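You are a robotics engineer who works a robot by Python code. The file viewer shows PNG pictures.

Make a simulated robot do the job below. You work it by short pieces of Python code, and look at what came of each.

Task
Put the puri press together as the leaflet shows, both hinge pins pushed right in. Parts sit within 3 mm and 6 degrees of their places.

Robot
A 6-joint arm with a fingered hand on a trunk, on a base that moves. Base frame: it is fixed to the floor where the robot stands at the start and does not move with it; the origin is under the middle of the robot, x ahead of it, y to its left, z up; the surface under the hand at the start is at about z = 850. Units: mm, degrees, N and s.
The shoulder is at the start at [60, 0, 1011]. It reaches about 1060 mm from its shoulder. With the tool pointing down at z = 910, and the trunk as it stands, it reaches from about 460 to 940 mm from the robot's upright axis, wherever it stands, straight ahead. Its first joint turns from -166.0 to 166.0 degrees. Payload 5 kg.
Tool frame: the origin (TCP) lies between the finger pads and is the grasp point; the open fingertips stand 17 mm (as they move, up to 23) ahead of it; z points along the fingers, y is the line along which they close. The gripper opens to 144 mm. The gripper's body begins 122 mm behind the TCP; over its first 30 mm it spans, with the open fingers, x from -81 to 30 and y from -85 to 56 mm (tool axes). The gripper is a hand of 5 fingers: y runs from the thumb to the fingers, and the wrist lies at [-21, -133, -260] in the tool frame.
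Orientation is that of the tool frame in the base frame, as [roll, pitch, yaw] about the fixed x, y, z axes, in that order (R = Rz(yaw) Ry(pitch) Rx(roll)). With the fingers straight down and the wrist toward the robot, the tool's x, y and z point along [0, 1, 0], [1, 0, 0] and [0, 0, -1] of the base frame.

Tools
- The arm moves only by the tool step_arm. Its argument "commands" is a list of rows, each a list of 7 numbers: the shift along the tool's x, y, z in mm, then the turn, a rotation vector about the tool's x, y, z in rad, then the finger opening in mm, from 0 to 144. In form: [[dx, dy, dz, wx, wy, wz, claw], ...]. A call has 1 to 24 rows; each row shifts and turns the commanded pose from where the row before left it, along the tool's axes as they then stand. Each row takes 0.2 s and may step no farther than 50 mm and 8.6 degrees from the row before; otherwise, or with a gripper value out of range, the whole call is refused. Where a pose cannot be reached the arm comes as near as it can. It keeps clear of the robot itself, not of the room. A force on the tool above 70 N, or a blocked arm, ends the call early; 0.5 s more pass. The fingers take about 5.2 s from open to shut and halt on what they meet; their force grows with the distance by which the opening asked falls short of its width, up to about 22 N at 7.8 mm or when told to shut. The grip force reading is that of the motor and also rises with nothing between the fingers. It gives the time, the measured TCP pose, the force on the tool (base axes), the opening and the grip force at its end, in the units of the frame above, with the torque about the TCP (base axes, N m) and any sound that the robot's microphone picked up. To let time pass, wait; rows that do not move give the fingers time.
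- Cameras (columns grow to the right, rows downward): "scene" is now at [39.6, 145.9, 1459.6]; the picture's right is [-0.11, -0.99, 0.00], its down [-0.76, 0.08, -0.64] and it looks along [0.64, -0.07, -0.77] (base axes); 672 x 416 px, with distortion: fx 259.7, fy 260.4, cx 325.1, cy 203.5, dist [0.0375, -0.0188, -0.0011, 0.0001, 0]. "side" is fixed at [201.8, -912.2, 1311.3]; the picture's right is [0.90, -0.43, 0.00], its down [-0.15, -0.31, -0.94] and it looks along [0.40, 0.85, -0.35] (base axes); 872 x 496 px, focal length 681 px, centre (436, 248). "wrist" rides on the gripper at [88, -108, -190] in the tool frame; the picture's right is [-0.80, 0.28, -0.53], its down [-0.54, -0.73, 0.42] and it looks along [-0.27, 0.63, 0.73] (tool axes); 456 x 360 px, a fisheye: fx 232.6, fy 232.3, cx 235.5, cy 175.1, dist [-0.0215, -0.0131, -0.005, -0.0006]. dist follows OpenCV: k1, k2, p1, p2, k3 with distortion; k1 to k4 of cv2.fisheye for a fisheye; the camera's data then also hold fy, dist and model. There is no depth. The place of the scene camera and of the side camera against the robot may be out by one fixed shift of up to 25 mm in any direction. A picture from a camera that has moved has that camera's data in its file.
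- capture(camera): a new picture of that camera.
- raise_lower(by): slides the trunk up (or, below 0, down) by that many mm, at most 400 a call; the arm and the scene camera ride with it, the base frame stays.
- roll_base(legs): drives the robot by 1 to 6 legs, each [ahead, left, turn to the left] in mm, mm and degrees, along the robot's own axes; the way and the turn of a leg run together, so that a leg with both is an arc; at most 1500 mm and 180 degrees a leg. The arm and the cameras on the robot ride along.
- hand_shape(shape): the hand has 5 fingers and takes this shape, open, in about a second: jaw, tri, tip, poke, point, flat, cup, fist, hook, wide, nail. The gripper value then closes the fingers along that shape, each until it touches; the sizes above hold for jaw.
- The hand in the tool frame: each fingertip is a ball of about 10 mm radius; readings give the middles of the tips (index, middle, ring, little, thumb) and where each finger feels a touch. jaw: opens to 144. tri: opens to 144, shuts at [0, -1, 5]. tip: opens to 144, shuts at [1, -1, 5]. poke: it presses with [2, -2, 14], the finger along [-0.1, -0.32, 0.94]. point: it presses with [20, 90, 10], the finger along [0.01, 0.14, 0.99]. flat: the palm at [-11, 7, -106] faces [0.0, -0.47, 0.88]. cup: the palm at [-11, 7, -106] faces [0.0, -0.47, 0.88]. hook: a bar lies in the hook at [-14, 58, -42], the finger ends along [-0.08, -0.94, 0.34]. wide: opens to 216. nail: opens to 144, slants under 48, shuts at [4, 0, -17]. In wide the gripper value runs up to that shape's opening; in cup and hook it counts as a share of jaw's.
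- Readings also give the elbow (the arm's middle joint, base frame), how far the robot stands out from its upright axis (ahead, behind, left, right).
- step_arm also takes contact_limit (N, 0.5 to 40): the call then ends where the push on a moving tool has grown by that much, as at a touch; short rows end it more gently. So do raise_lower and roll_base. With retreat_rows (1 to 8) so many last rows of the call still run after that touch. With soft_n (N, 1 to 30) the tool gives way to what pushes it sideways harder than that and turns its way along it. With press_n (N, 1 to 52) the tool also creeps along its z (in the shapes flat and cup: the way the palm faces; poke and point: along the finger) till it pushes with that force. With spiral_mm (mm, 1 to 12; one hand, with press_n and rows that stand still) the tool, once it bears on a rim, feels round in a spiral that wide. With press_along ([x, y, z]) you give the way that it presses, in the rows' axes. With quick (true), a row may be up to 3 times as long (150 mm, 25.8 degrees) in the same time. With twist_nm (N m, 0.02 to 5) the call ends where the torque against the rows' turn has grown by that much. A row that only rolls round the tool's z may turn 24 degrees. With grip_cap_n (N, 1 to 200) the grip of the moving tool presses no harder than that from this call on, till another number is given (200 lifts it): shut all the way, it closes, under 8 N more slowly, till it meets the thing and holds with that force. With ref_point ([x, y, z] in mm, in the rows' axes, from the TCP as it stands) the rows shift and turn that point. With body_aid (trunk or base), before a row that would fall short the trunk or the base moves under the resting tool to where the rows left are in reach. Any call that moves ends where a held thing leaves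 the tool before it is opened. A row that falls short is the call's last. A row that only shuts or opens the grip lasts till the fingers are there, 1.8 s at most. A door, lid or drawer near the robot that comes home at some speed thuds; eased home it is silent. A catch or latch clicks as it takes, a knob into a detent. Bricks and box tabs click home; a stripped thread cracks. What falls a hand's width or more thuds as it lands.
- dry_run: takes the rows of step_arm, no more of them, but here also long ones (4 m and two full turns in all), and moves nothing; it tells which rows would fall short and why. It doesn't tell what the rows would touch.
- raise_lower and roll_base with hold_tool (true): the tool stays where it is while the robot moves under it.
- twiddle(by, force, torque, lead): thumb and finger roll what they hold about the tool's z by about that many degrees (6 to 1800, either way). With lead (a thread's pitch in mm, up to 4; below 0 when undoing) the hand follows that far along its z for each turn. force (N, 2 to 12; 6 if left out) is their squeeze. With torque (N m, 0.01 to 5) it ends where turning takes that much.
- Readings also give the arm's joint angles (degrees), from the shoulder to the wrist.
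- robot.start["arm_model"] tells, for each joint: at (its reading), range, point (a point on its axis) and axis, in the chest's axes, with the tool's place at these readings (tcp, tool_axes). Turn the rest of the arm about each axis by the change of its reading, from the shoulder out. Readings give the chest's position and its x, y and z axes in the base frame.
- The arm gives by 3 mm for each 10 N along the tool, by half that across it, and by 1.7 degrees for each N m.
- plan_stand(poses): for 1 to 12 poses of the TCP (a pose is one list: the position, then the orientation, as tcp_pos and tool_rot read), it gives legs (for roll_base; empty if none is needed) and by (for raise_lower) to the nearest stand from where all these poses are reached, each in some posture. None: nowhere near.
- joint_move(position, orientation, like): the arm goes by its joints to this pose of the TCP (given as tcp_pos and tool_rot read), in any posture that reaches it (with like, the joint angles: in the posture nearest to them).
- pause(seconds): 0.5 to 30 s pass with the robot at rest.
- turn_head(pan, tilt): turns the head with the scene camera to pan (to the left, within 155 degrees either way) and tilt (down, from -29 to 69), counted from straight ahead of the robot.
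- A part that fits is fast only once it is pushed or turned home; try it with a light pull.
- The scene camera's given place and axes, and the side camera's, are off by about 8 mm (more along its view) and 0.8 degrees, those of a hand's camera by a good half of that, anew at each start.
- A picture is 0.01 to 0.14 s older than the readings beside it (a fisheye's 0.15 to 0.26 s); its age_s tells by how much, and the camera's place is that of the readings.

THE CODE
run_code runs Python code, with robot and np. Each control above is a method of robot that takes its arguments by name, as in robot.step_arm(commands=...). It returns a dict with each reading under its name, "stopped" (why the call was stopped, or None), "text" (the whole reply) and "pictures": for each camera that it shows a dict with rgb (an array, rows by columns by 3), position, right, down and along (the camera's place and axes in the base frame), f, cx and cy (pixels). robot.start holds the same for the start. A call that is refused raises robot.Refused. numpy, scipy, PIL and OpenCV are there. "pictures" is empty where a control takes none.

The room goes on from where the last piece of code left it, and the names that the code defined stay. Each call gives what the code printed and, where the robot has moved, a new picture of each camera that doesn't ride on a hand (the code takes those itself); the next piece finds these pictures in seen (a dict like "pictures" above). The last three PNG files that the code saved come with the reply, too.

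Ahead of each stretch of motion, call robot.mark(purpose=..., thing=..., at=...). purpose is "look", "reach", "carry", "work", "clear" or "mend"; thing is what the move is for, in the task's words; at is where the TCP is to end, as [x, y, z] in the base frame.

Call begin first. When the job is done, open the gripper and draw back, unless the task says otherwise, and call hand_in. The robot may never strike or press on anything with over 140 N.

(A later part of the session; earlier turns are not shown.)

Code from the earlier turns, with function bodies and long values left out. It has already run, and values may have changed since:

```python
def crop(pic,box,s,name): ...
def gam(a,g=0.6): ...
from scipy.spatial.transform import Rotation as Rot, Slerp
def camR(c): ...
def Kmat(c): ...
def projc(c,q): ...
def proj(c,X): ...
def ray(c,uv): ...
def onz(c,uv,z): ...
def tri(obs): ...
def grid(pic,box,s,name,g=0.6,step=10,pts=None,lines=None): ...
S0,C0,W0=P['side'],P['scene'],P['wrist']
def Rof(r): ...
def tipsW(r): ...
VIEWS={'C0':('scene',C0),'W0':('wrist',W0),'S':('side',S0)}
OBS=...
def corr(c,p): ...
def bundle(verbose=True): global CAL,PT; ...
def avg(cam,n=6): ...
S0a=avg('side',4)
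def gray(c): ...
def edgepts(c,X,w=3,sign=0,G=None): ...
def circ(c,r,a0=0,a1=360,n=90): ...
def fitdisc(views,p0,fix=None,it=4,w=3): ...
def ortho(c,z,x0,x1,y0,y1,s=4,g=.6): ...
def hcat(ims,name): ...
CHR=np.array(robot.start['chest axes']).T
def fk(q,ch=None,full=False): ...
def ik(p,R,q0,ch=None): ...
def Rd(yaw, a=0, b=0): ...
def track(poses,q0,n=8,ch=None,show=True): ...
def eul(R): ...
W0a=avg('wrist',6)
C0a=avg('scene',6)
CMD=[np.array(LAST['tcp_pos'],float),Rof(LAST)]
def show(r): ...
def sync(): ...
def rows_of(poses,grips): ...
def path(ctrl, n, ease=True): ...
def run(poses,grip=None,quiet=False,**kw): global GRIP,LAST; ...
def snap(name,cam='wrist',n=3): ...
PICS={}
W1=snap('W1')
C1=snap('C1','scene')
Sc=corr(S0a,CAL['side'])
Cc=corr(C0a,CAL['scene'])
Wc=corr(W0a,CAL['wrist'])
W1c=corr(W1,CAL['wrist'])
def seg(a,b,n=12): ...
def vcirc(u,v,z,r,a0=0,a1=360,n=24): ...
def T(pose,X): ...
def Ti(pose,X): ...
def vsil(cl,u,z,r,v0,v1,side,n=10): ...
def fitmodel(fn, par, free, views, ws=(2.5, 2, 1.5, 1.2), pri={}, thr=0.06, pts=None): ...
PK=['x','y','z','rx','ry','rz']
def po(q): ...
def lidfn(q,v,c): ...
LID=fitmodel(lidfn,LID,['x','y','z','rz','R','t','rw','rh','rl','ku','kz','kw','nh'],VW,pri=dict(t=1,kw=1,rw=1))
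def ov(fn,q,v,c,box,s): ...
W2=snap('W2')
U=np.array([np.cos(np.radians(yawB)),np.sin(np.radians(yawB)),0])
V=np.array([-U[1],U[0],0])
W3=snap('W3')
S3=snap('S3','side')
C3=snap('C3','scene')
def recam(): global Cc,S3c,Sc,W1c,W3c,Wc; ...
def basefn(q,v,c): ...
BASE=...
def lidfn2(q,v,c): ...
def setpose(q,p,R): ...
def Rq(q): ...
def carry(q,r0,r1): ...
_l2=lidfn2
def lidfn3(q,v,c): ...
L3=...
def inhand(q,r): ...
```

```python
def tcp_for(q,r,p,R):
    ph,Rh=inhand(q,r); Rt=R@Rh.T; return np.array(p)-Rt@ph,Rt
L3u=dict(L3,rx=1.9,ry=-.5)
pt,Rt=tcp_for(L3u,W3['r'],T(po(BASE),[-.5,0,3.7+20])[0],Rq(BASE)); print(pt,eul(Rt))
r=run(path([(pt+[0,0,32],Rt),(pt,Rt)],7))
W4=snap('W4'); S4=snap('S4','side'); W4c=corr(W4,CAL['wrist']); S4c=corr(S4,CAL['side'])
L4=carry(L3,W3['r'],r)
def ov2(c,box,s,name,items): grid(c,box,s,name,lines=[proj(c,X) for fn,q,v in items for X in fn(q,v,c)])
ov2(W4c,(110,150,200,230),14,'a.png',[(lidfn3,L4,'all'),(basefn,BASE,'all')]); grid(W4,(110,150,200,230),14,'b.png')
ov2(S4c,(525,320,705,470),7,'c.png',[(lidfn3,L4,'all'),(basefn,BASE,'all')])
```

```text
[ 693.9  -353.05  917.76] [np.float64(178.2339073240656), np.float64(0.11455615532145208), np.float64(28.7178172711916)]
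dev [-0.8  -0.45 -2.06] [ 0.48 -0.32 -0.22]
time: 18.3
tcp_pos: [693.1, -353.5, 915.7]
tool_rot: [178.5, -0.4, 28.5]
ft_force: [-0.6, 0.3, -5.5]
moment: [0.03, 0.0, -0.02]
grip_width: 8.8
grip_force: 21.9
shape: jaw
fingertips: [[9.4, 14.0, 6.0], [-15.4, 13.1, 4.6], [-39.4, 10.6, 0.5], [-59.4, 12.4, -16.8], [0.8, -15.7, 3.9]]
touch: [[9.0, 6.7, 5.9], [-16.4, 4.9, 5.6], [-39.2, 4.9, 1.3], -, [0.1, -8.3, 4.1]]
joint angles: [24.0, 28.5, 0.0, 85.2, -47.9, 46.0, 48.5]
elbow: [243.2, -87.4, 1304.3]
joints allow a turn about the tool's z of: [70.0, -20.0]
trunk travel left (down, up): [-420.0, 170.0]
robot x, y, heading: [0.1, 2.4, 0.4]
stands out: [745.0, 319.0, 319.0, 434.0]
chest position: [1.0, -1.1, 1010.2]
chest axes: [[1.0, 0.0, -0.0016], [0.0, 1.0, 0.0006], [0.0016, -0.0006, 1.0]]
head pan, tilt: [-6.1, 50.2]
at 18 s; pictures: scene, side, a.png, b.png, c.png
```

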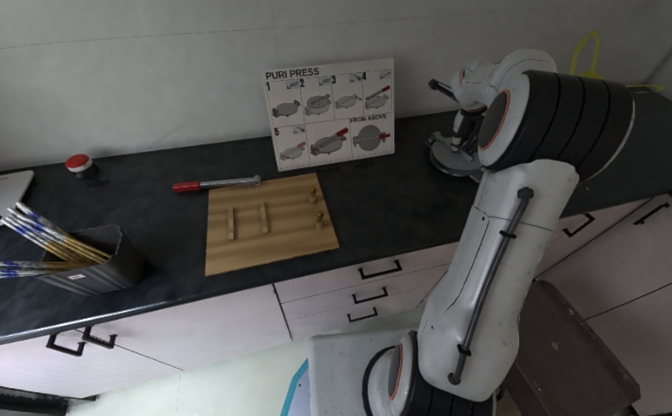

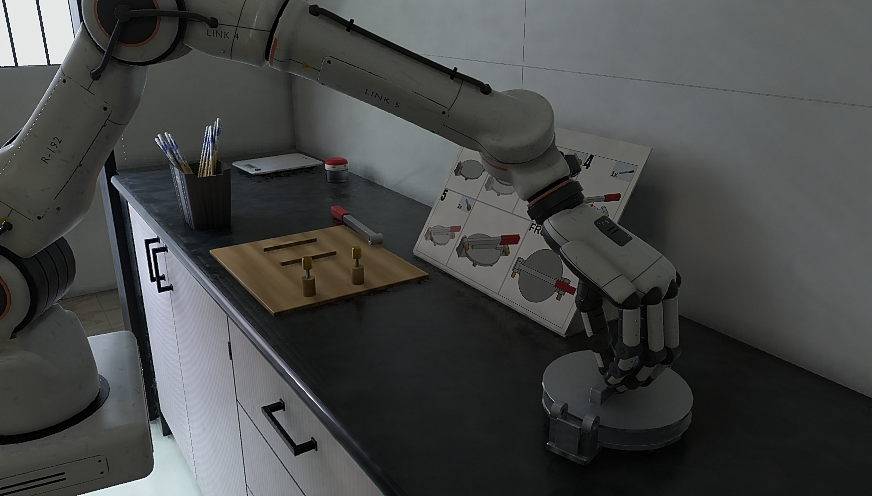

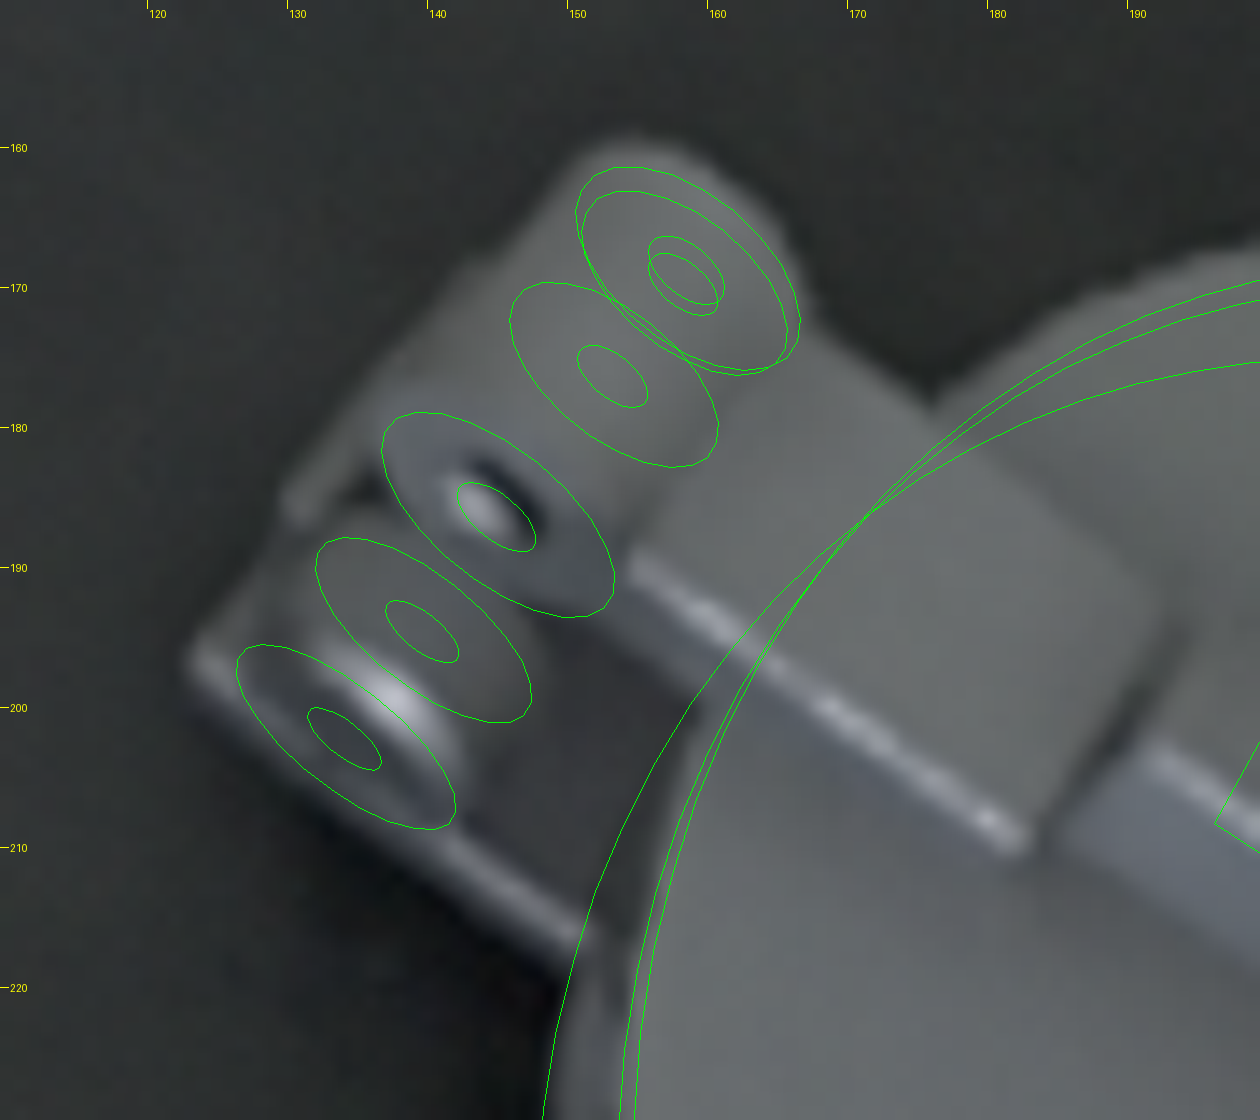

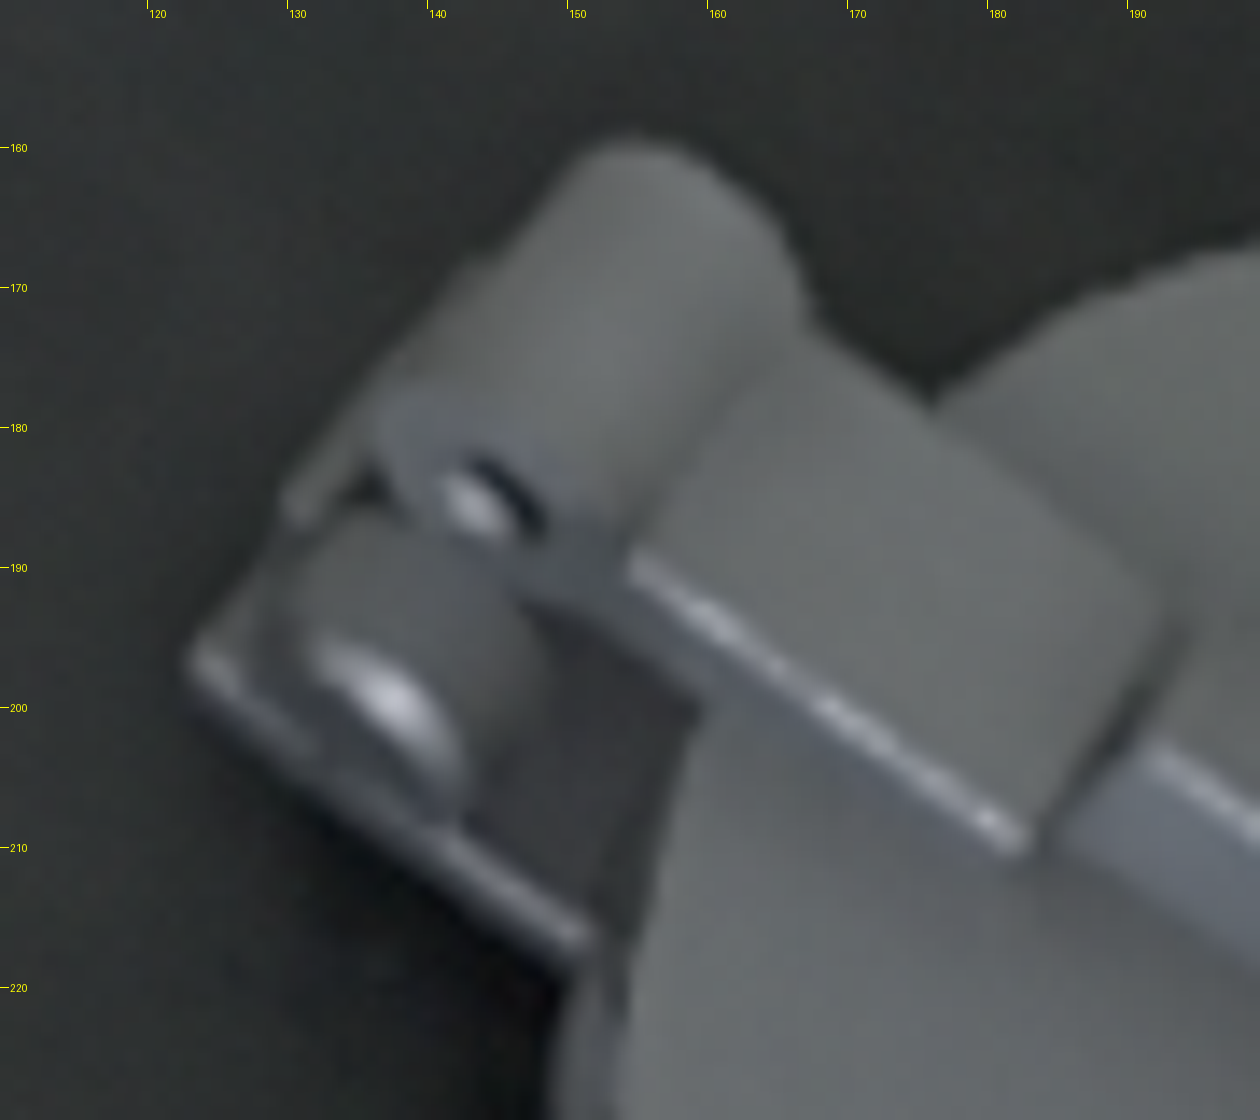

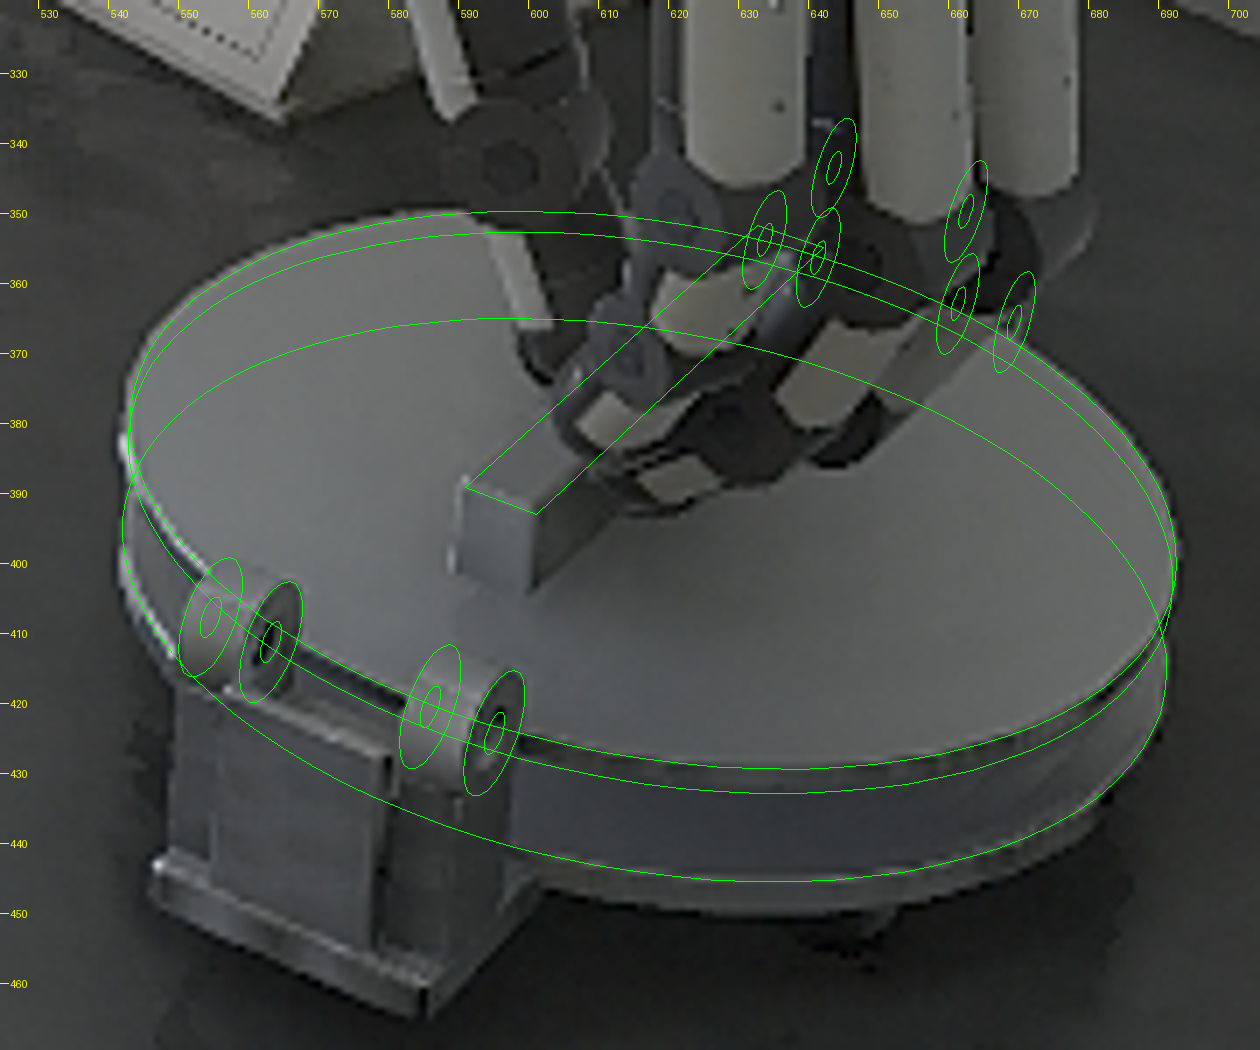

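```python
W0a['r']=robot.start; PICS['W0']=W0a
ref=Rof(robot.start).T@camR(W0)
for k in ['W0','W1','W2','W3','W4']:
    c=PICS[k]; r_=c['r']; Rr=Rof(r_)
    chR=np.array(r_['chest axes']).T
    pf,Rf=fk(r_['joint angles'],np.zeros(3)); pf=chR@CHR.T@pf+r_['chest position']; Rf=chR@CHR.T@Rf
    print(k,Rr.T@(c['position']-r_['tcp_pos']),np.degrees(Rot.from_matrix(Rr.T@camR(c)@ref.T).as_rotvec()),'fk',pf-r_['tcp_pos'],np.degrees(Rot.from_matrix(Rr.T@Rf).as_rotvec()))
x=robot.capture(camera='wrist'); print(x['text'], x.keys())
print(Ti(po(BASE),T(po(L4),[[0,0,0],[L4['ku'],0,L4['kz']]])), po(L4))
```

```text
W0 [  85.3 -107.7 -191.1] [0. 0. 0.] fk [-1.04 -0.1   1.09] [0.01 0.08 0.05]
W1 [  85.4  -107.1  -190.71] [-0.1   0.11  0.11] fk [-1.44  0.23  1.72] [-0.04 -0.01  0.19]
W2 [  85.42 -108.33 -189.92] [-0.08  0.15  0.06] fk [-1.47 -0.19  0.43] [0.   0.11 0.04]
W3 [  86.34 -107.35 -188.47] [ 0.02 -0.1  -0.07] fk [-1.77 -1.3   0.13] [ 0.03 -0.05  0.03]
W4 [  86.84 -105.66 -189.63] [ 0.04  0.17 -0.  ] fk [-1.58 -1.78  0.39] [0.05 0.15 0.08]
taken dict_keys(['stopped', 'text', 'taken', 'pictures'])
[[ -1.22   0.07  21.59]
 [102.6   -0.39  29.76]] [ 685.77 -355.16  893.96    0.67   -0.73   25.02]
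at 18 s; pictures: none, as the robot has not moved
```

```python
dR=Rot.from_rotvec(np.radians(-.4*U+.5*V+[0,0,.15])).as_matrix()
p=CMD[0]+.7*U; R=dR@CMD[1]
ps=[(p+[0,0,-d],R) for d in (2,5,8,11,14,16,17.5,19,20.5,22)]
r=run(ps,contact_limit=5)
W5=snap('W5'); S5=snap('S5','side'); S5c=corr(S5,CAL['side'])
HE=np.mean([Rof(PICS[k]['r']).T@(PICS[k]['position']-PICS[k]['r']['tcp_pos']) for k in ['W0','W1','W2','W3','W4']],0)
def Rbest(c): return Rot.from_matrix([camR(c)@ref.T,Rof(c['r'])]).mean([.7,.3]).as_matrix()
def wraw(c):
    d=dict(c); d['position']=.7*(np.array(c['r']['tcp_pos'])+Rbest(c)@HE)+.3*c['position']; return d
def wc(c): return corr(wraw(c),CAL['wrist'])
W5c=wc(W5); L5=carry(L3,W3['r'],r)
print(Ti(po(BASE),T(po(L5),[[0,0,0],[L5['ku'],0,L5['kz']]])), po(L5))
ov2(W5c,(110,150,200,230),14,'a.png',[(lidfn3,L5,'all'),(basefn,BASE,'all')]); grid(W5,(110,150,200,230),14,'b.png')
ov2(S5c,(525,320,705,470),7,'c.png',[])
```

```text
dev [-2.04 -0.75  2.54] [ 0.37 -0.18 -0.07]
time: 21.0
tcp_pos: [692.5, -353.5, 898.3]
tool_rot: [178.1, 0.3, 28.8]
ft_force: [-0.4, 0.6, -3.9]
moment: [-0.04, 0.06, -0.05]
grip_width: 8.9
grip_force: 22.1
shape: jaw
fingertips: [[7.7, 12.8, 5.4], [-15.0, 13.2, 4.3], [-39.4, 10.6, 0.5], [-59.4, 12.4, -16.8], [0.4, -16.1, 4.2]]
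touch: [[9.7, 5.6, 4.5], [-15.3, 5.1, 5.2], [-37.9, 3.8, 2.1], -, [-1.2, -8.0, 3.9]]
joint angles: [23.6, 29.6, 0.0, 86.3, -50.3, 44.3, 51.6]
elbow: [252.1, -83.4, 1300.3]
joints allow a turn about the tool's z of: [70.0, -20.0]
trunk travel left (down, up): [-420.0, 170.0]
robot x, y, heading: [0.1, 2.4, 0.4]
stands out: [747.0, 319.0, 319.0, 433.0]
chest position: [0.9, -1.0, 1010.2]
chest axes: [[1.0, 0.0001, -0.0015], [-0.0001, 1.0, 0.0005], [0.0015, -0.0005, 1.0]]
head pan, tilt: [-6.1, 50.2]
stopped in row 10: the force on the tool changed by as much as was asked; the commanded pose now lies on the row's line, as far along as the tool got
[[ -2.03   0.12   4.26]
 [101.88   0.26  11.21]] [ 685.02 -355.46  876.63    0.23   -0.05   25.33]
at 21 s; pictures: scene, side, a.png, b.png, c.png
```

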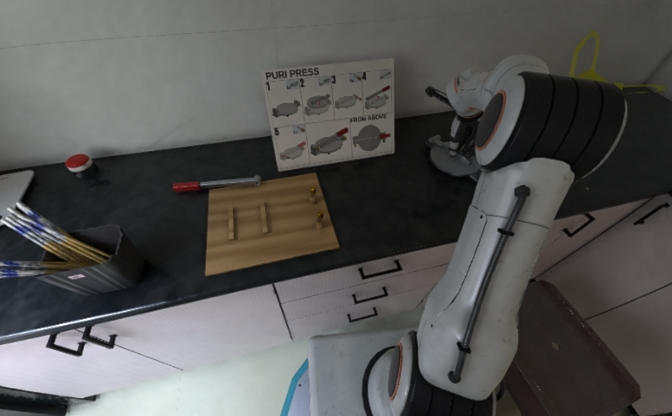

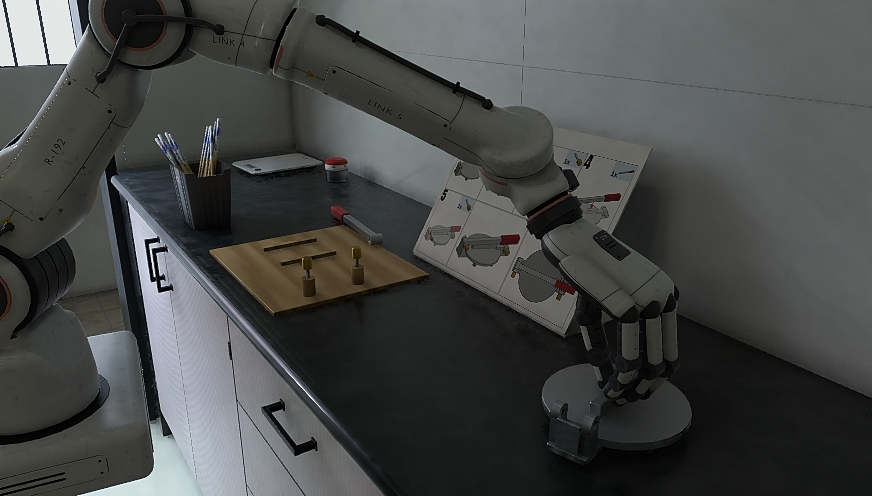

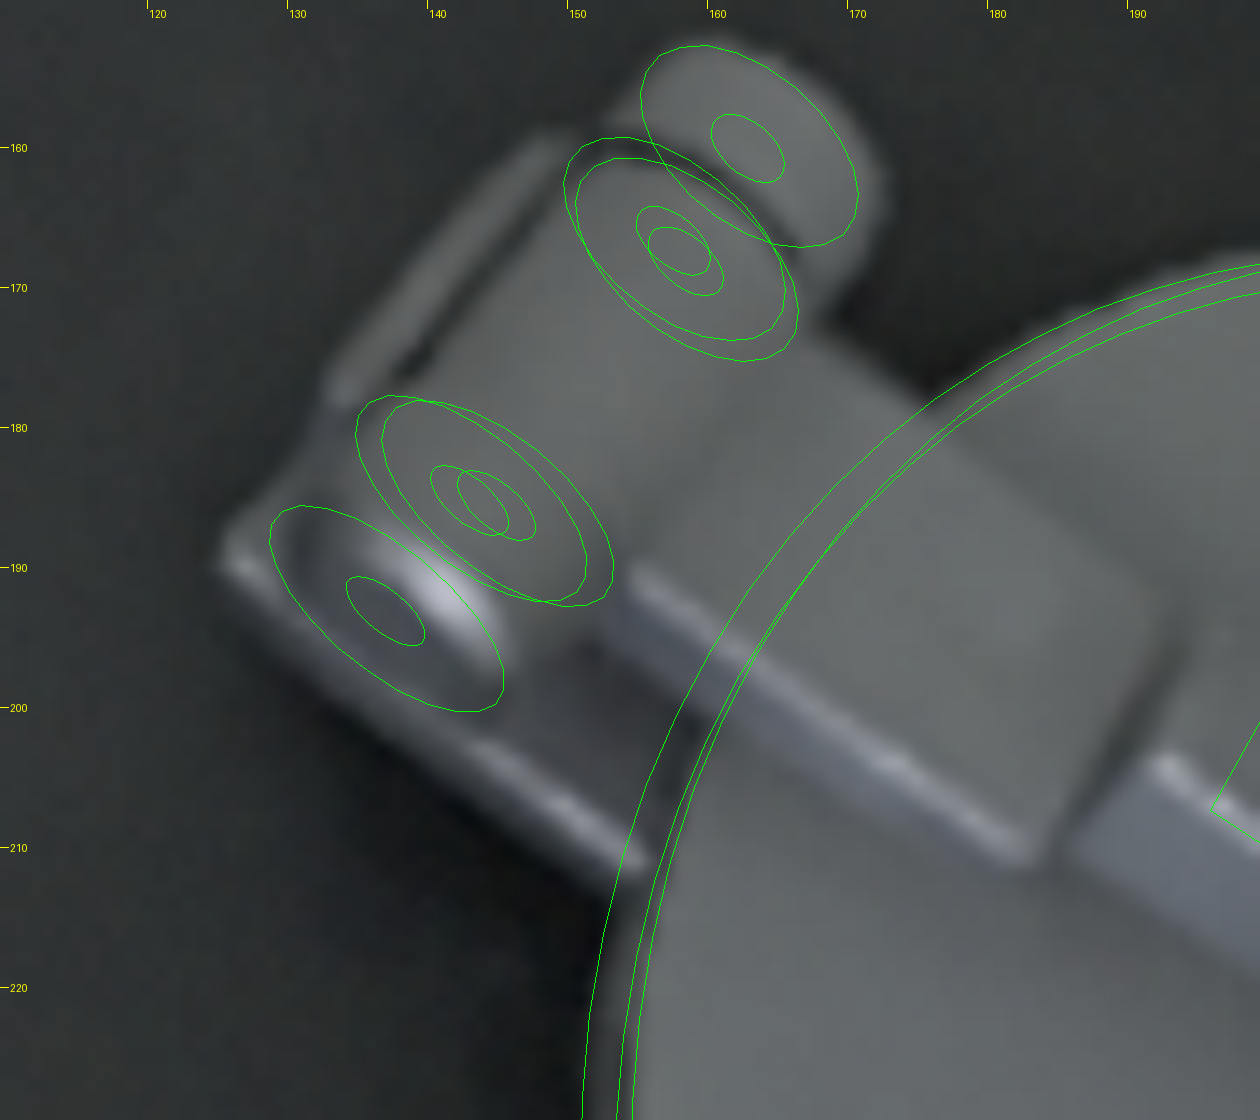

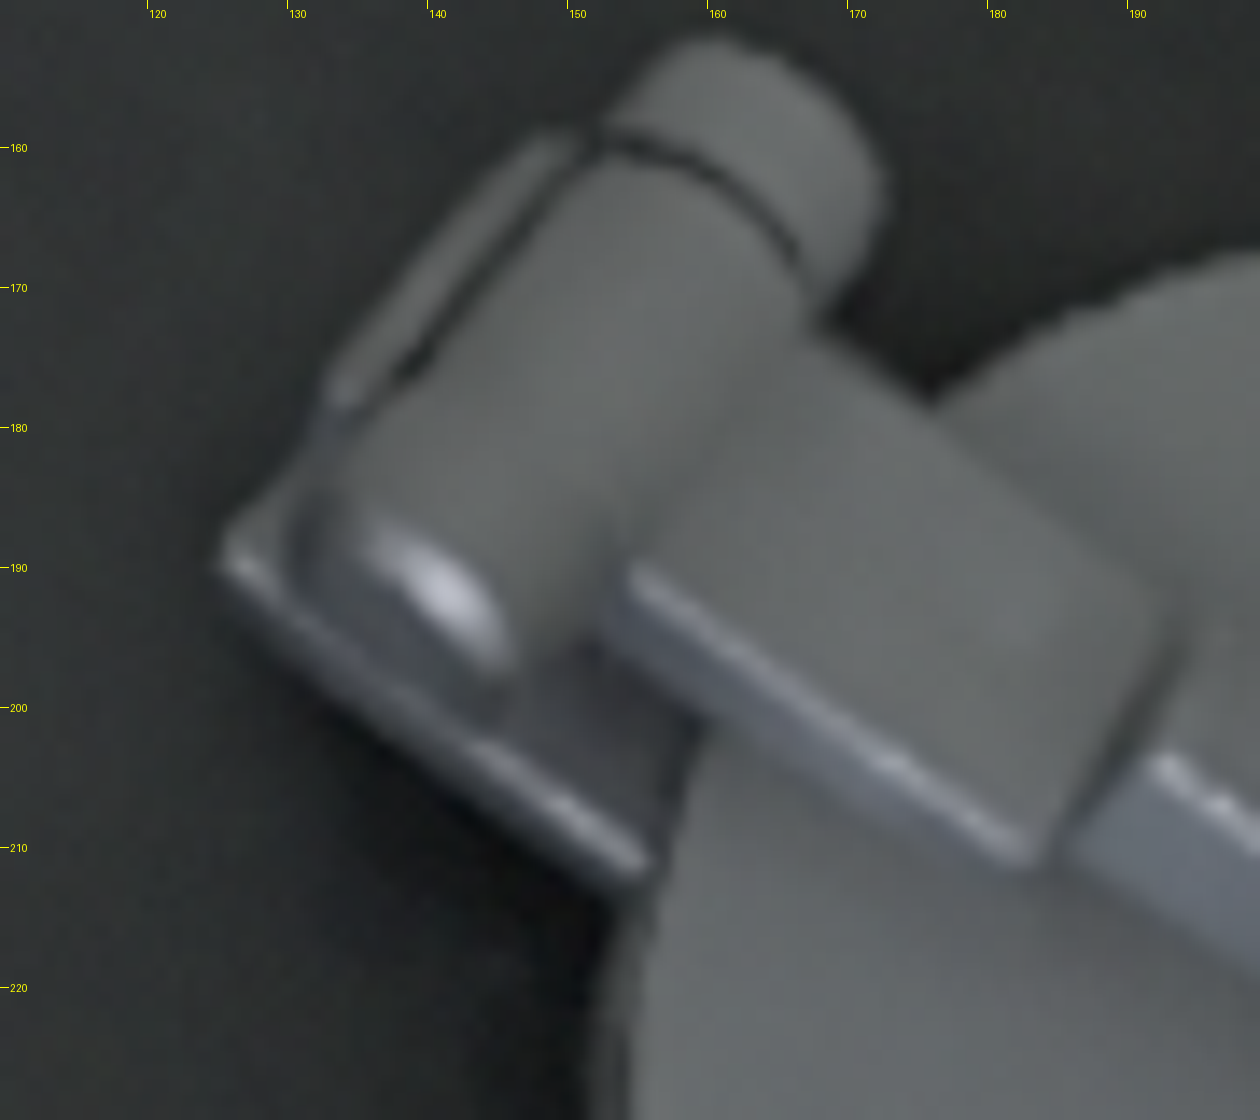

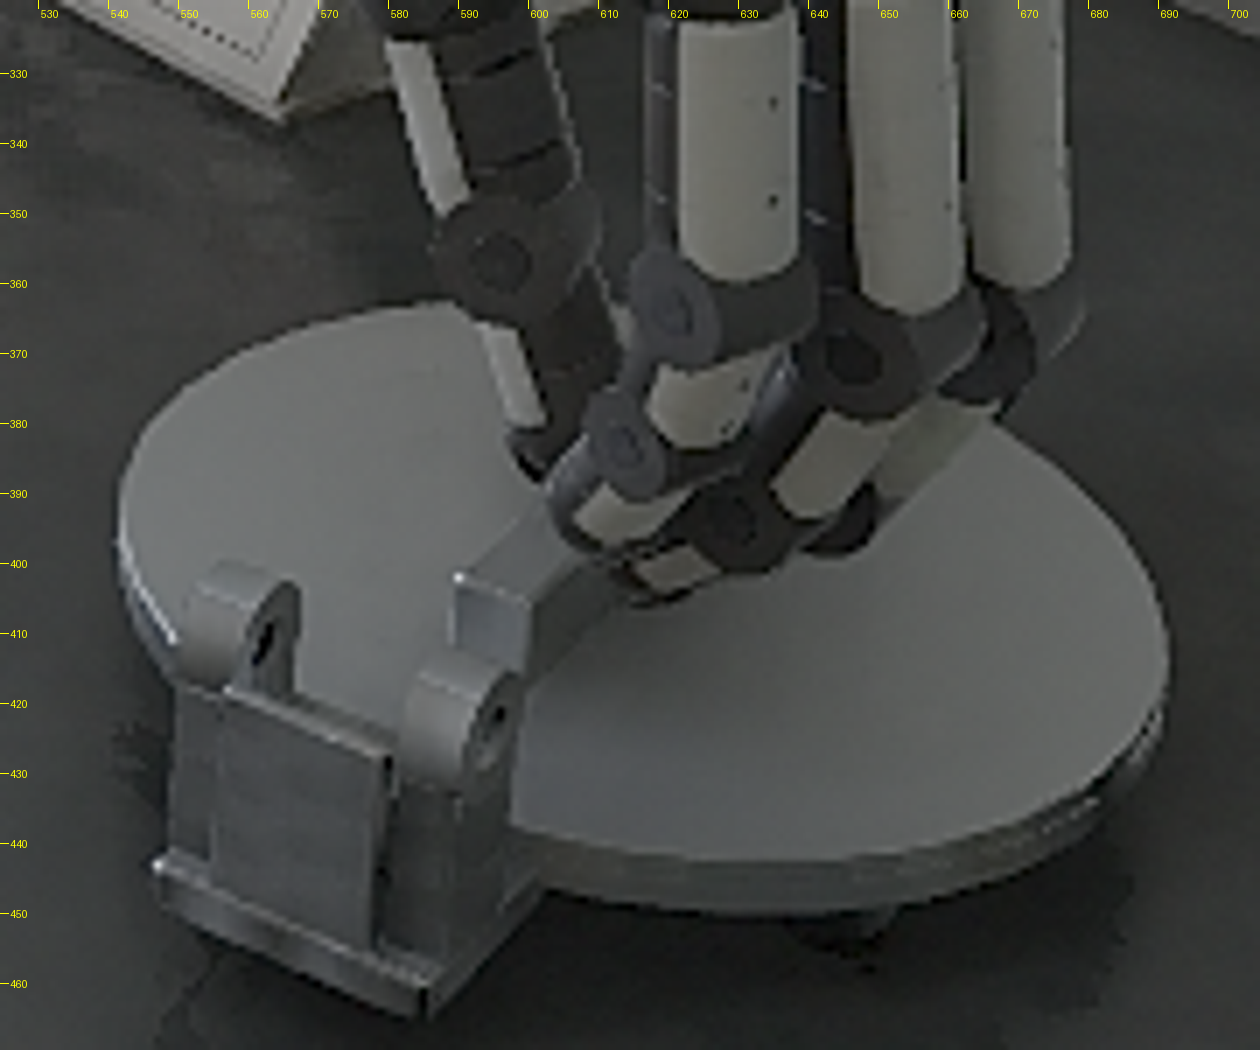

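```python
p=CMD[0]+.6*U; R=CMD[1]
r=run([(p+[0,0,-.2],R),(p+[0,0,-1.1],R)],quiet=True); print(r['ft_force'])
robot.mark(purpose='clear',thing='lid (upper plate) of the puri press',at=list(p+[0,0,60]))
r=run([(CMD[0],R)],grip=30)
W6=snap('W6')
grid(W6,(110,140,200,230),13,'b.png')
grid(W3,(270,250,456,360),7,'a.png'); grid(C3,(480,260,672,416),7,'c.png')
```

```text
dev [1.16 0.24 0.1 ] [-0.08 -0.27  0.1 ]
[0.3, -1.5, -0.3]
dev [1.26 0.54 0.3 ] [-0.13 -0.18  0.  ]
time: 23.4
tcp_pos: [694.3, -352.7, 897.5]
tool_rot: [177.9, 0.2, 28.8]
ft_force: [0.8, -0.4, 1.3]
mean force: [0.18, -0.52, -0.23]
moment: [0.01, -0.03, -0.01]
grip_width: 30.0
grip_force: 0.1
shape: jaw
fingertips: [[8.0, 25.1, 5.7], [-16.1, 24.3, 4.7], [-39.2, 25.4, -0.6], [-61.0, 29.2, -17.6], [-0.1, -27.1, 4.3]]
touch: [-, -, -, -, [4.8, -30.9, 16.9]]
joint angles: [23.6, 29.6, 0.0, 86.3, -50.2, 44.1, 51.7]
elbow: [250.0, -87.5, 1296.7]
joints allow a turn about the tool's z of: [70.0, -20.0]
trunk travel left (down, up): [-420.0, 170.0]
robot x, y, heading: [0.1, 2.4, 0.4]
stands out: [747.0, 319.0, 319.0, 442.0]
chest position: [0.7, -0.9, 1010.2]
chest axes: [[1.0, 0.0, -0.0013], [0.0, 1.0, 0.0004], [0.0013, -0.0004, 1.0]]
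head pan, tilt: [-6.1, 50.2]
at 23 s; pictures: scene, side, b.png, a.png, c.png
```

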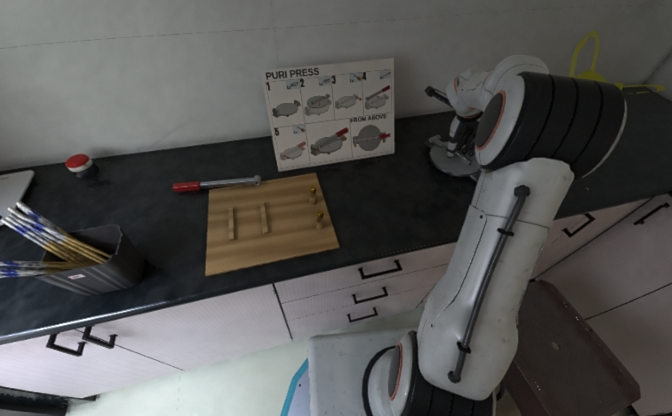

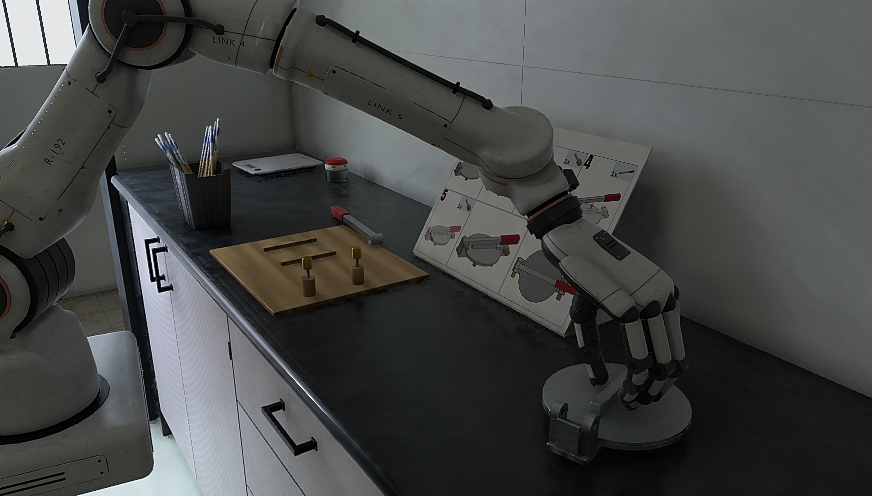

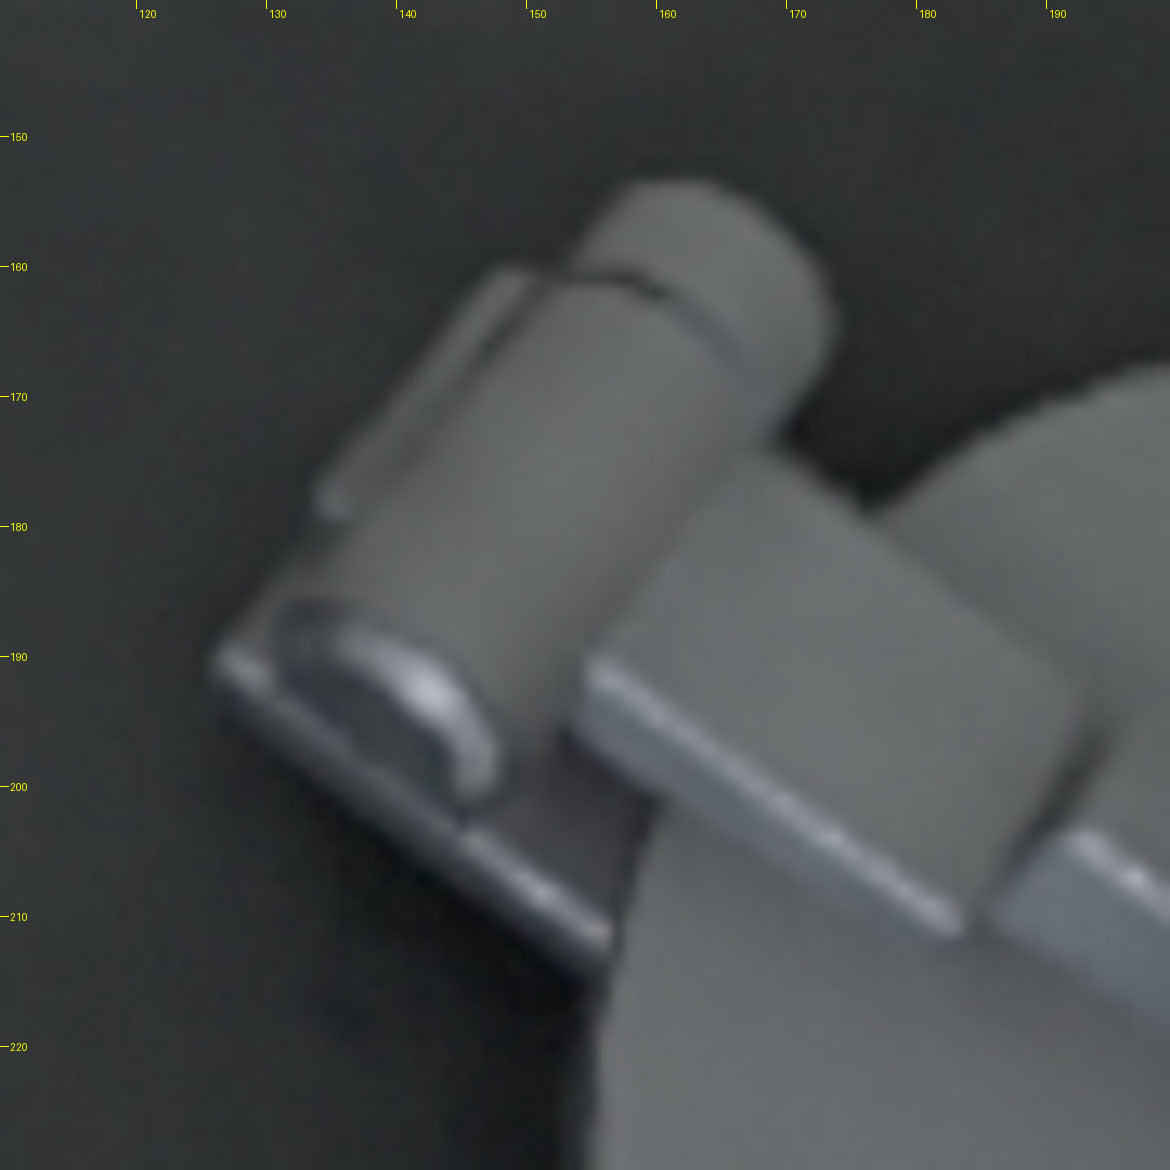

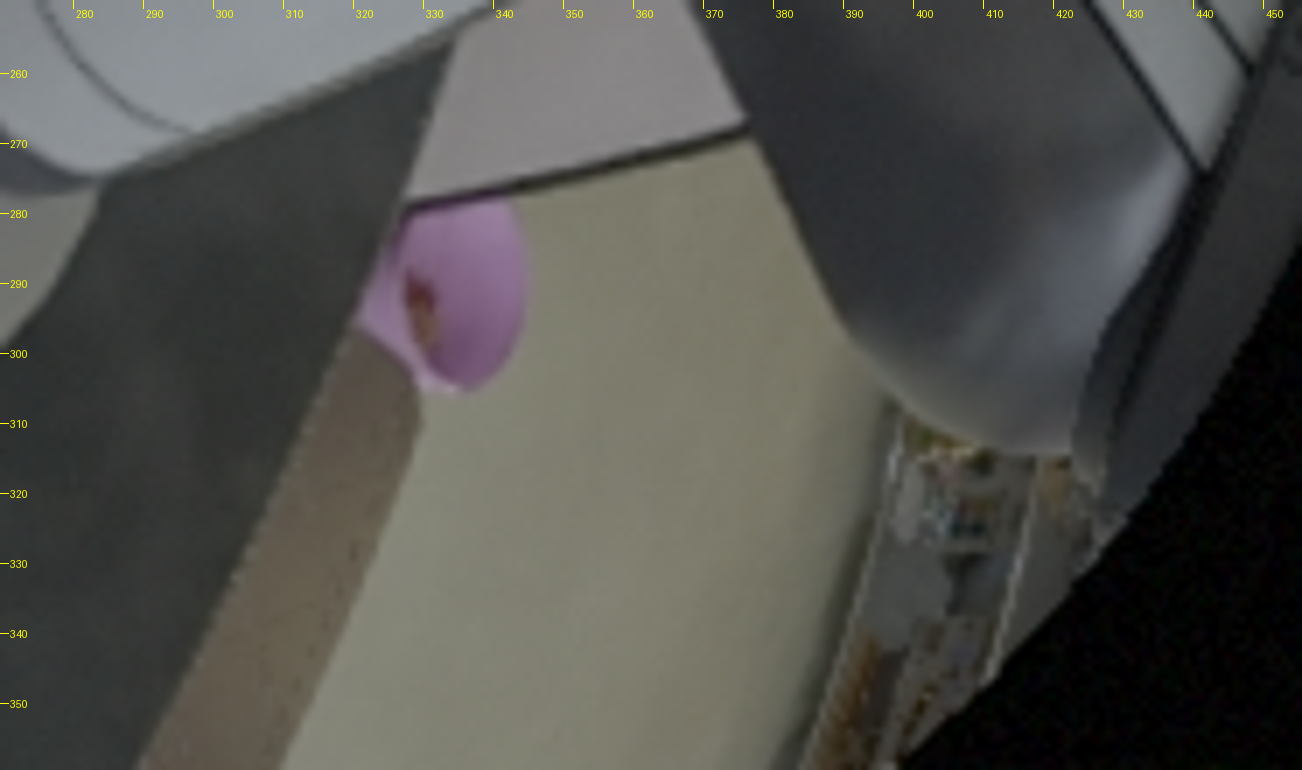

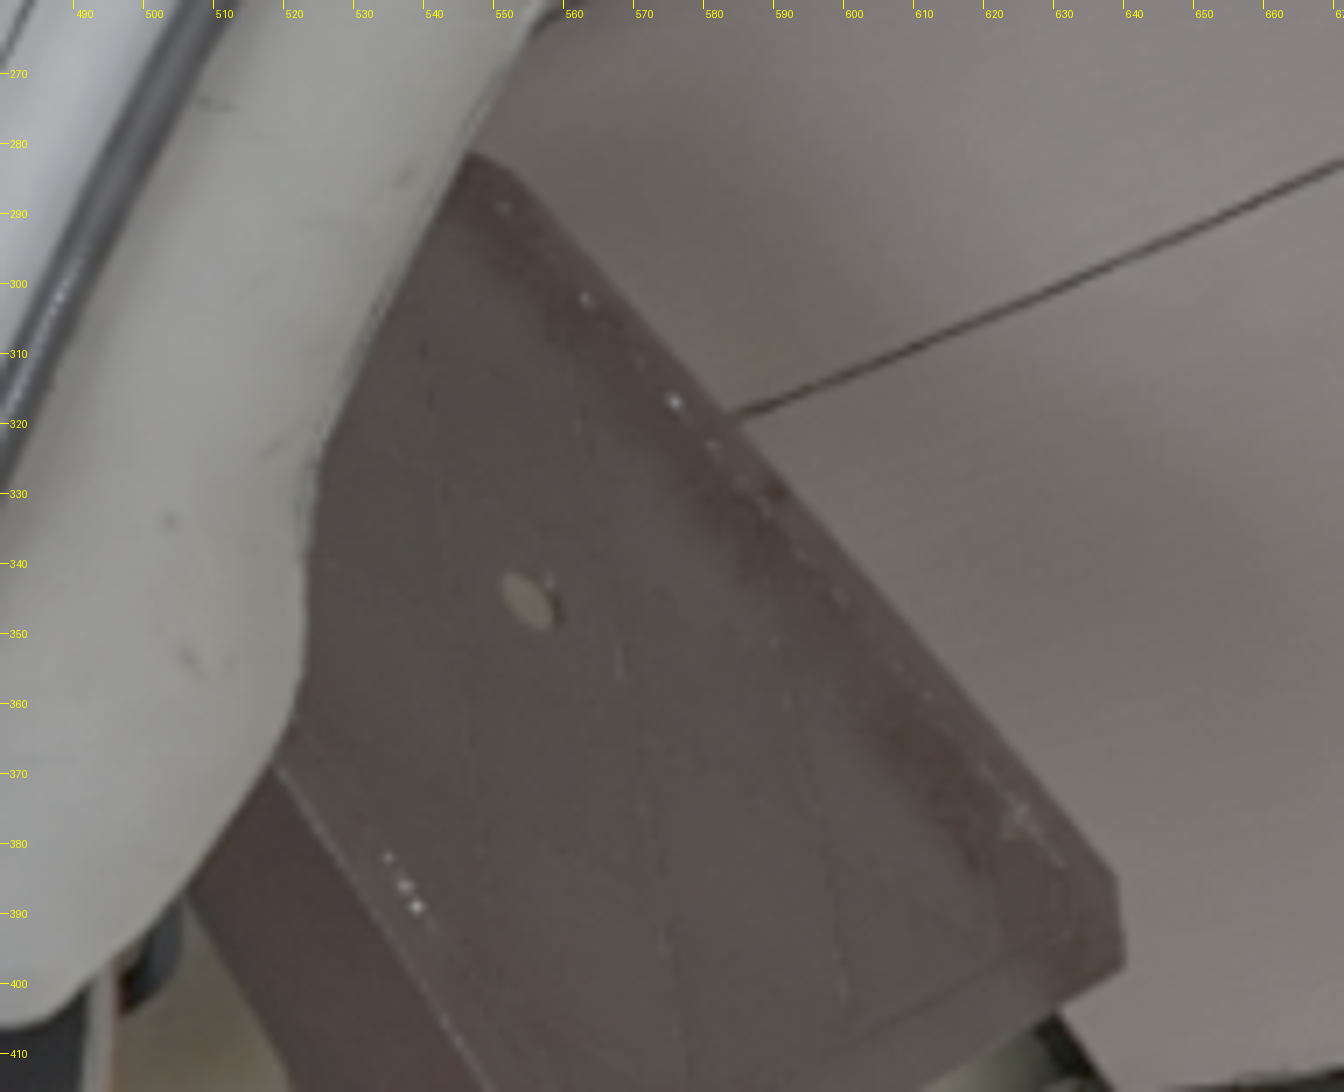

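```python
C3c=corr(C3,CAL['scene']); W3c=wc(W3); W1c=wc(W1); W2c=wc(W2)
X,e=tri([(C3c,(640,397.5)),(W3c,(329,304.5))]); print(X,e)
print(tri([(C3c,(638.5,385)),(W3c,(321,296.5))]))
for uv in [(480,301),(519,369),(550,416),(555,346),(552,284)]: print(uv,onz(C3c,uv,X[2]))
for z in (0,50,100,150,200):
    print(z,'rail W0',onz(Wc,(178,352),z)[:2],onz(Wc,(177.5,359),z)[:2],' W1',onz(W1c,(250.5,353),z)[:2],onz(W1c,(250,359),z)[:2],'leg',onz(Wc,(189,354),z)[:2],onz(W1c,(255,352.5),z)[:2])
grid(W2,(200,325,400,360),7,'a.png')
for uv in [(232,351),(236,359)]: print('blue W1',[onz(W1c,uv,z)[:2].round() for z in (100,150,200,300)])
```

```text
[ -12.8  -845.73  455.35] [array([ 1.26, -0.14]), array([-0.59,  0.37])]
(array([  20.19, -884.74,  419.65]), [array([-3.69,  0.31]), array([ 1.77, -1.02])])
(480, 301) [ 331.23 -472.03  455.35]
(519, 369) [ 108.27 -494.46  455.35]
(550, 416) [ -16.72 -520.79  455.35]
(555, 346) [ 160.41 -657.18  455.35]
(552, 284) [ 369.88 -789.37  455.35]
0 rail W0 [ 231.38 -424.83] [ 183.65 -438.14]  W1 [ 251.89 -466.49] [ 212.1  -476.64] leg [ 240.79 -493.72] [ 260.02 -497.06]
50 rail W0 [ 238.97 -404.08] [ 193.04 -416.89]  W1 [ 255.77 -427.43] [ 217.77 -437.13] leg [ 248.03 -470.38] [ 263.55 -456.64]
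100 rail W0 [ 246.56 -383.32] [ 202.43 -395.63]  W1 [ 259.66 -388.38] [ 223.43 -397.62] leg [ 255.26 -447.03] [ 267.07 -416.22]
150 rail W0 [ 254.15 -362.57] [ 211.82 -374.38]  W1 [ 263.55 -349.32] [ 229.09 -358.12] leg [ 262.5  -423.68] [ 270.6 -375.8]
200 rail W0 [ 261.74 -341.81] [ 221.21 -353.12]  W1 [ 267.44 -310.26] [ 234.76 -318.61] leg [ 269.74 -400.33] [ 274.12 -335.38]
blue W1 [array([ 251., -274.]), array([ 255., -241.]), array([ 260., -207.]), array([ 268., -140.])]
blue W1 [array([ 210., -313.]), array([ 216., -277.]), array([ 223., -242.]), array([ 235., -171.])]
at 23 s; pictures: a.png
```

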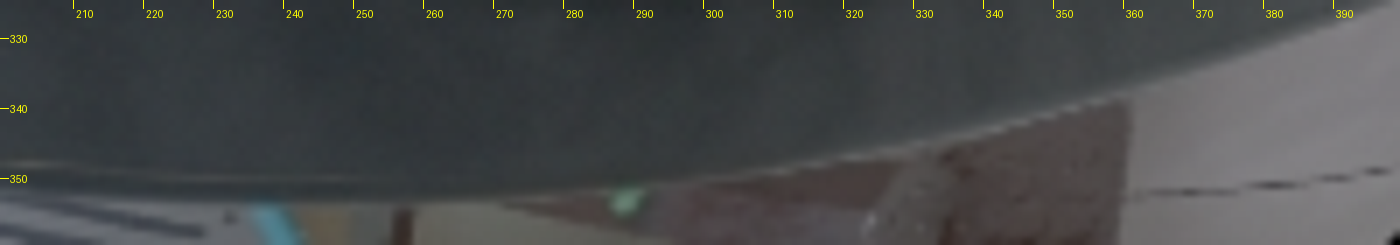

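```python
def axes_at(c,r,pt,L=20):
    R=Rof(r); p=np.array(r['tcp_pos'])+R@pt
    return [proj(c,[p-L*R[:,i],p+L*R[:,i]]) for i in range(3)]
cp=HE+ref@CAL['wrist'][:3]; print(cp)
C1c=corr(C1,CAL['scene'])
hcat([grid(Cc,(305,0,395,60),8,None,lines=axes_at(Cc,robot.start,cp)),grid(C1c,(125,175,200,230),8,None,lines=axes_at(C1c,W1['r'],cp))],'a.png')
hcat([grid(C3c,(430,50,500,110),8,None,lines=axes_at(C3c,W3['r'],cp)),grid(S3c,(530,105,610,175),8,None,lines=axes_at(S3c,W3['r'],cp))],'b.png')
```

```text
[  87.5  -104.94 -184.35]
at 23 s; pictures: a.png, b.png
```

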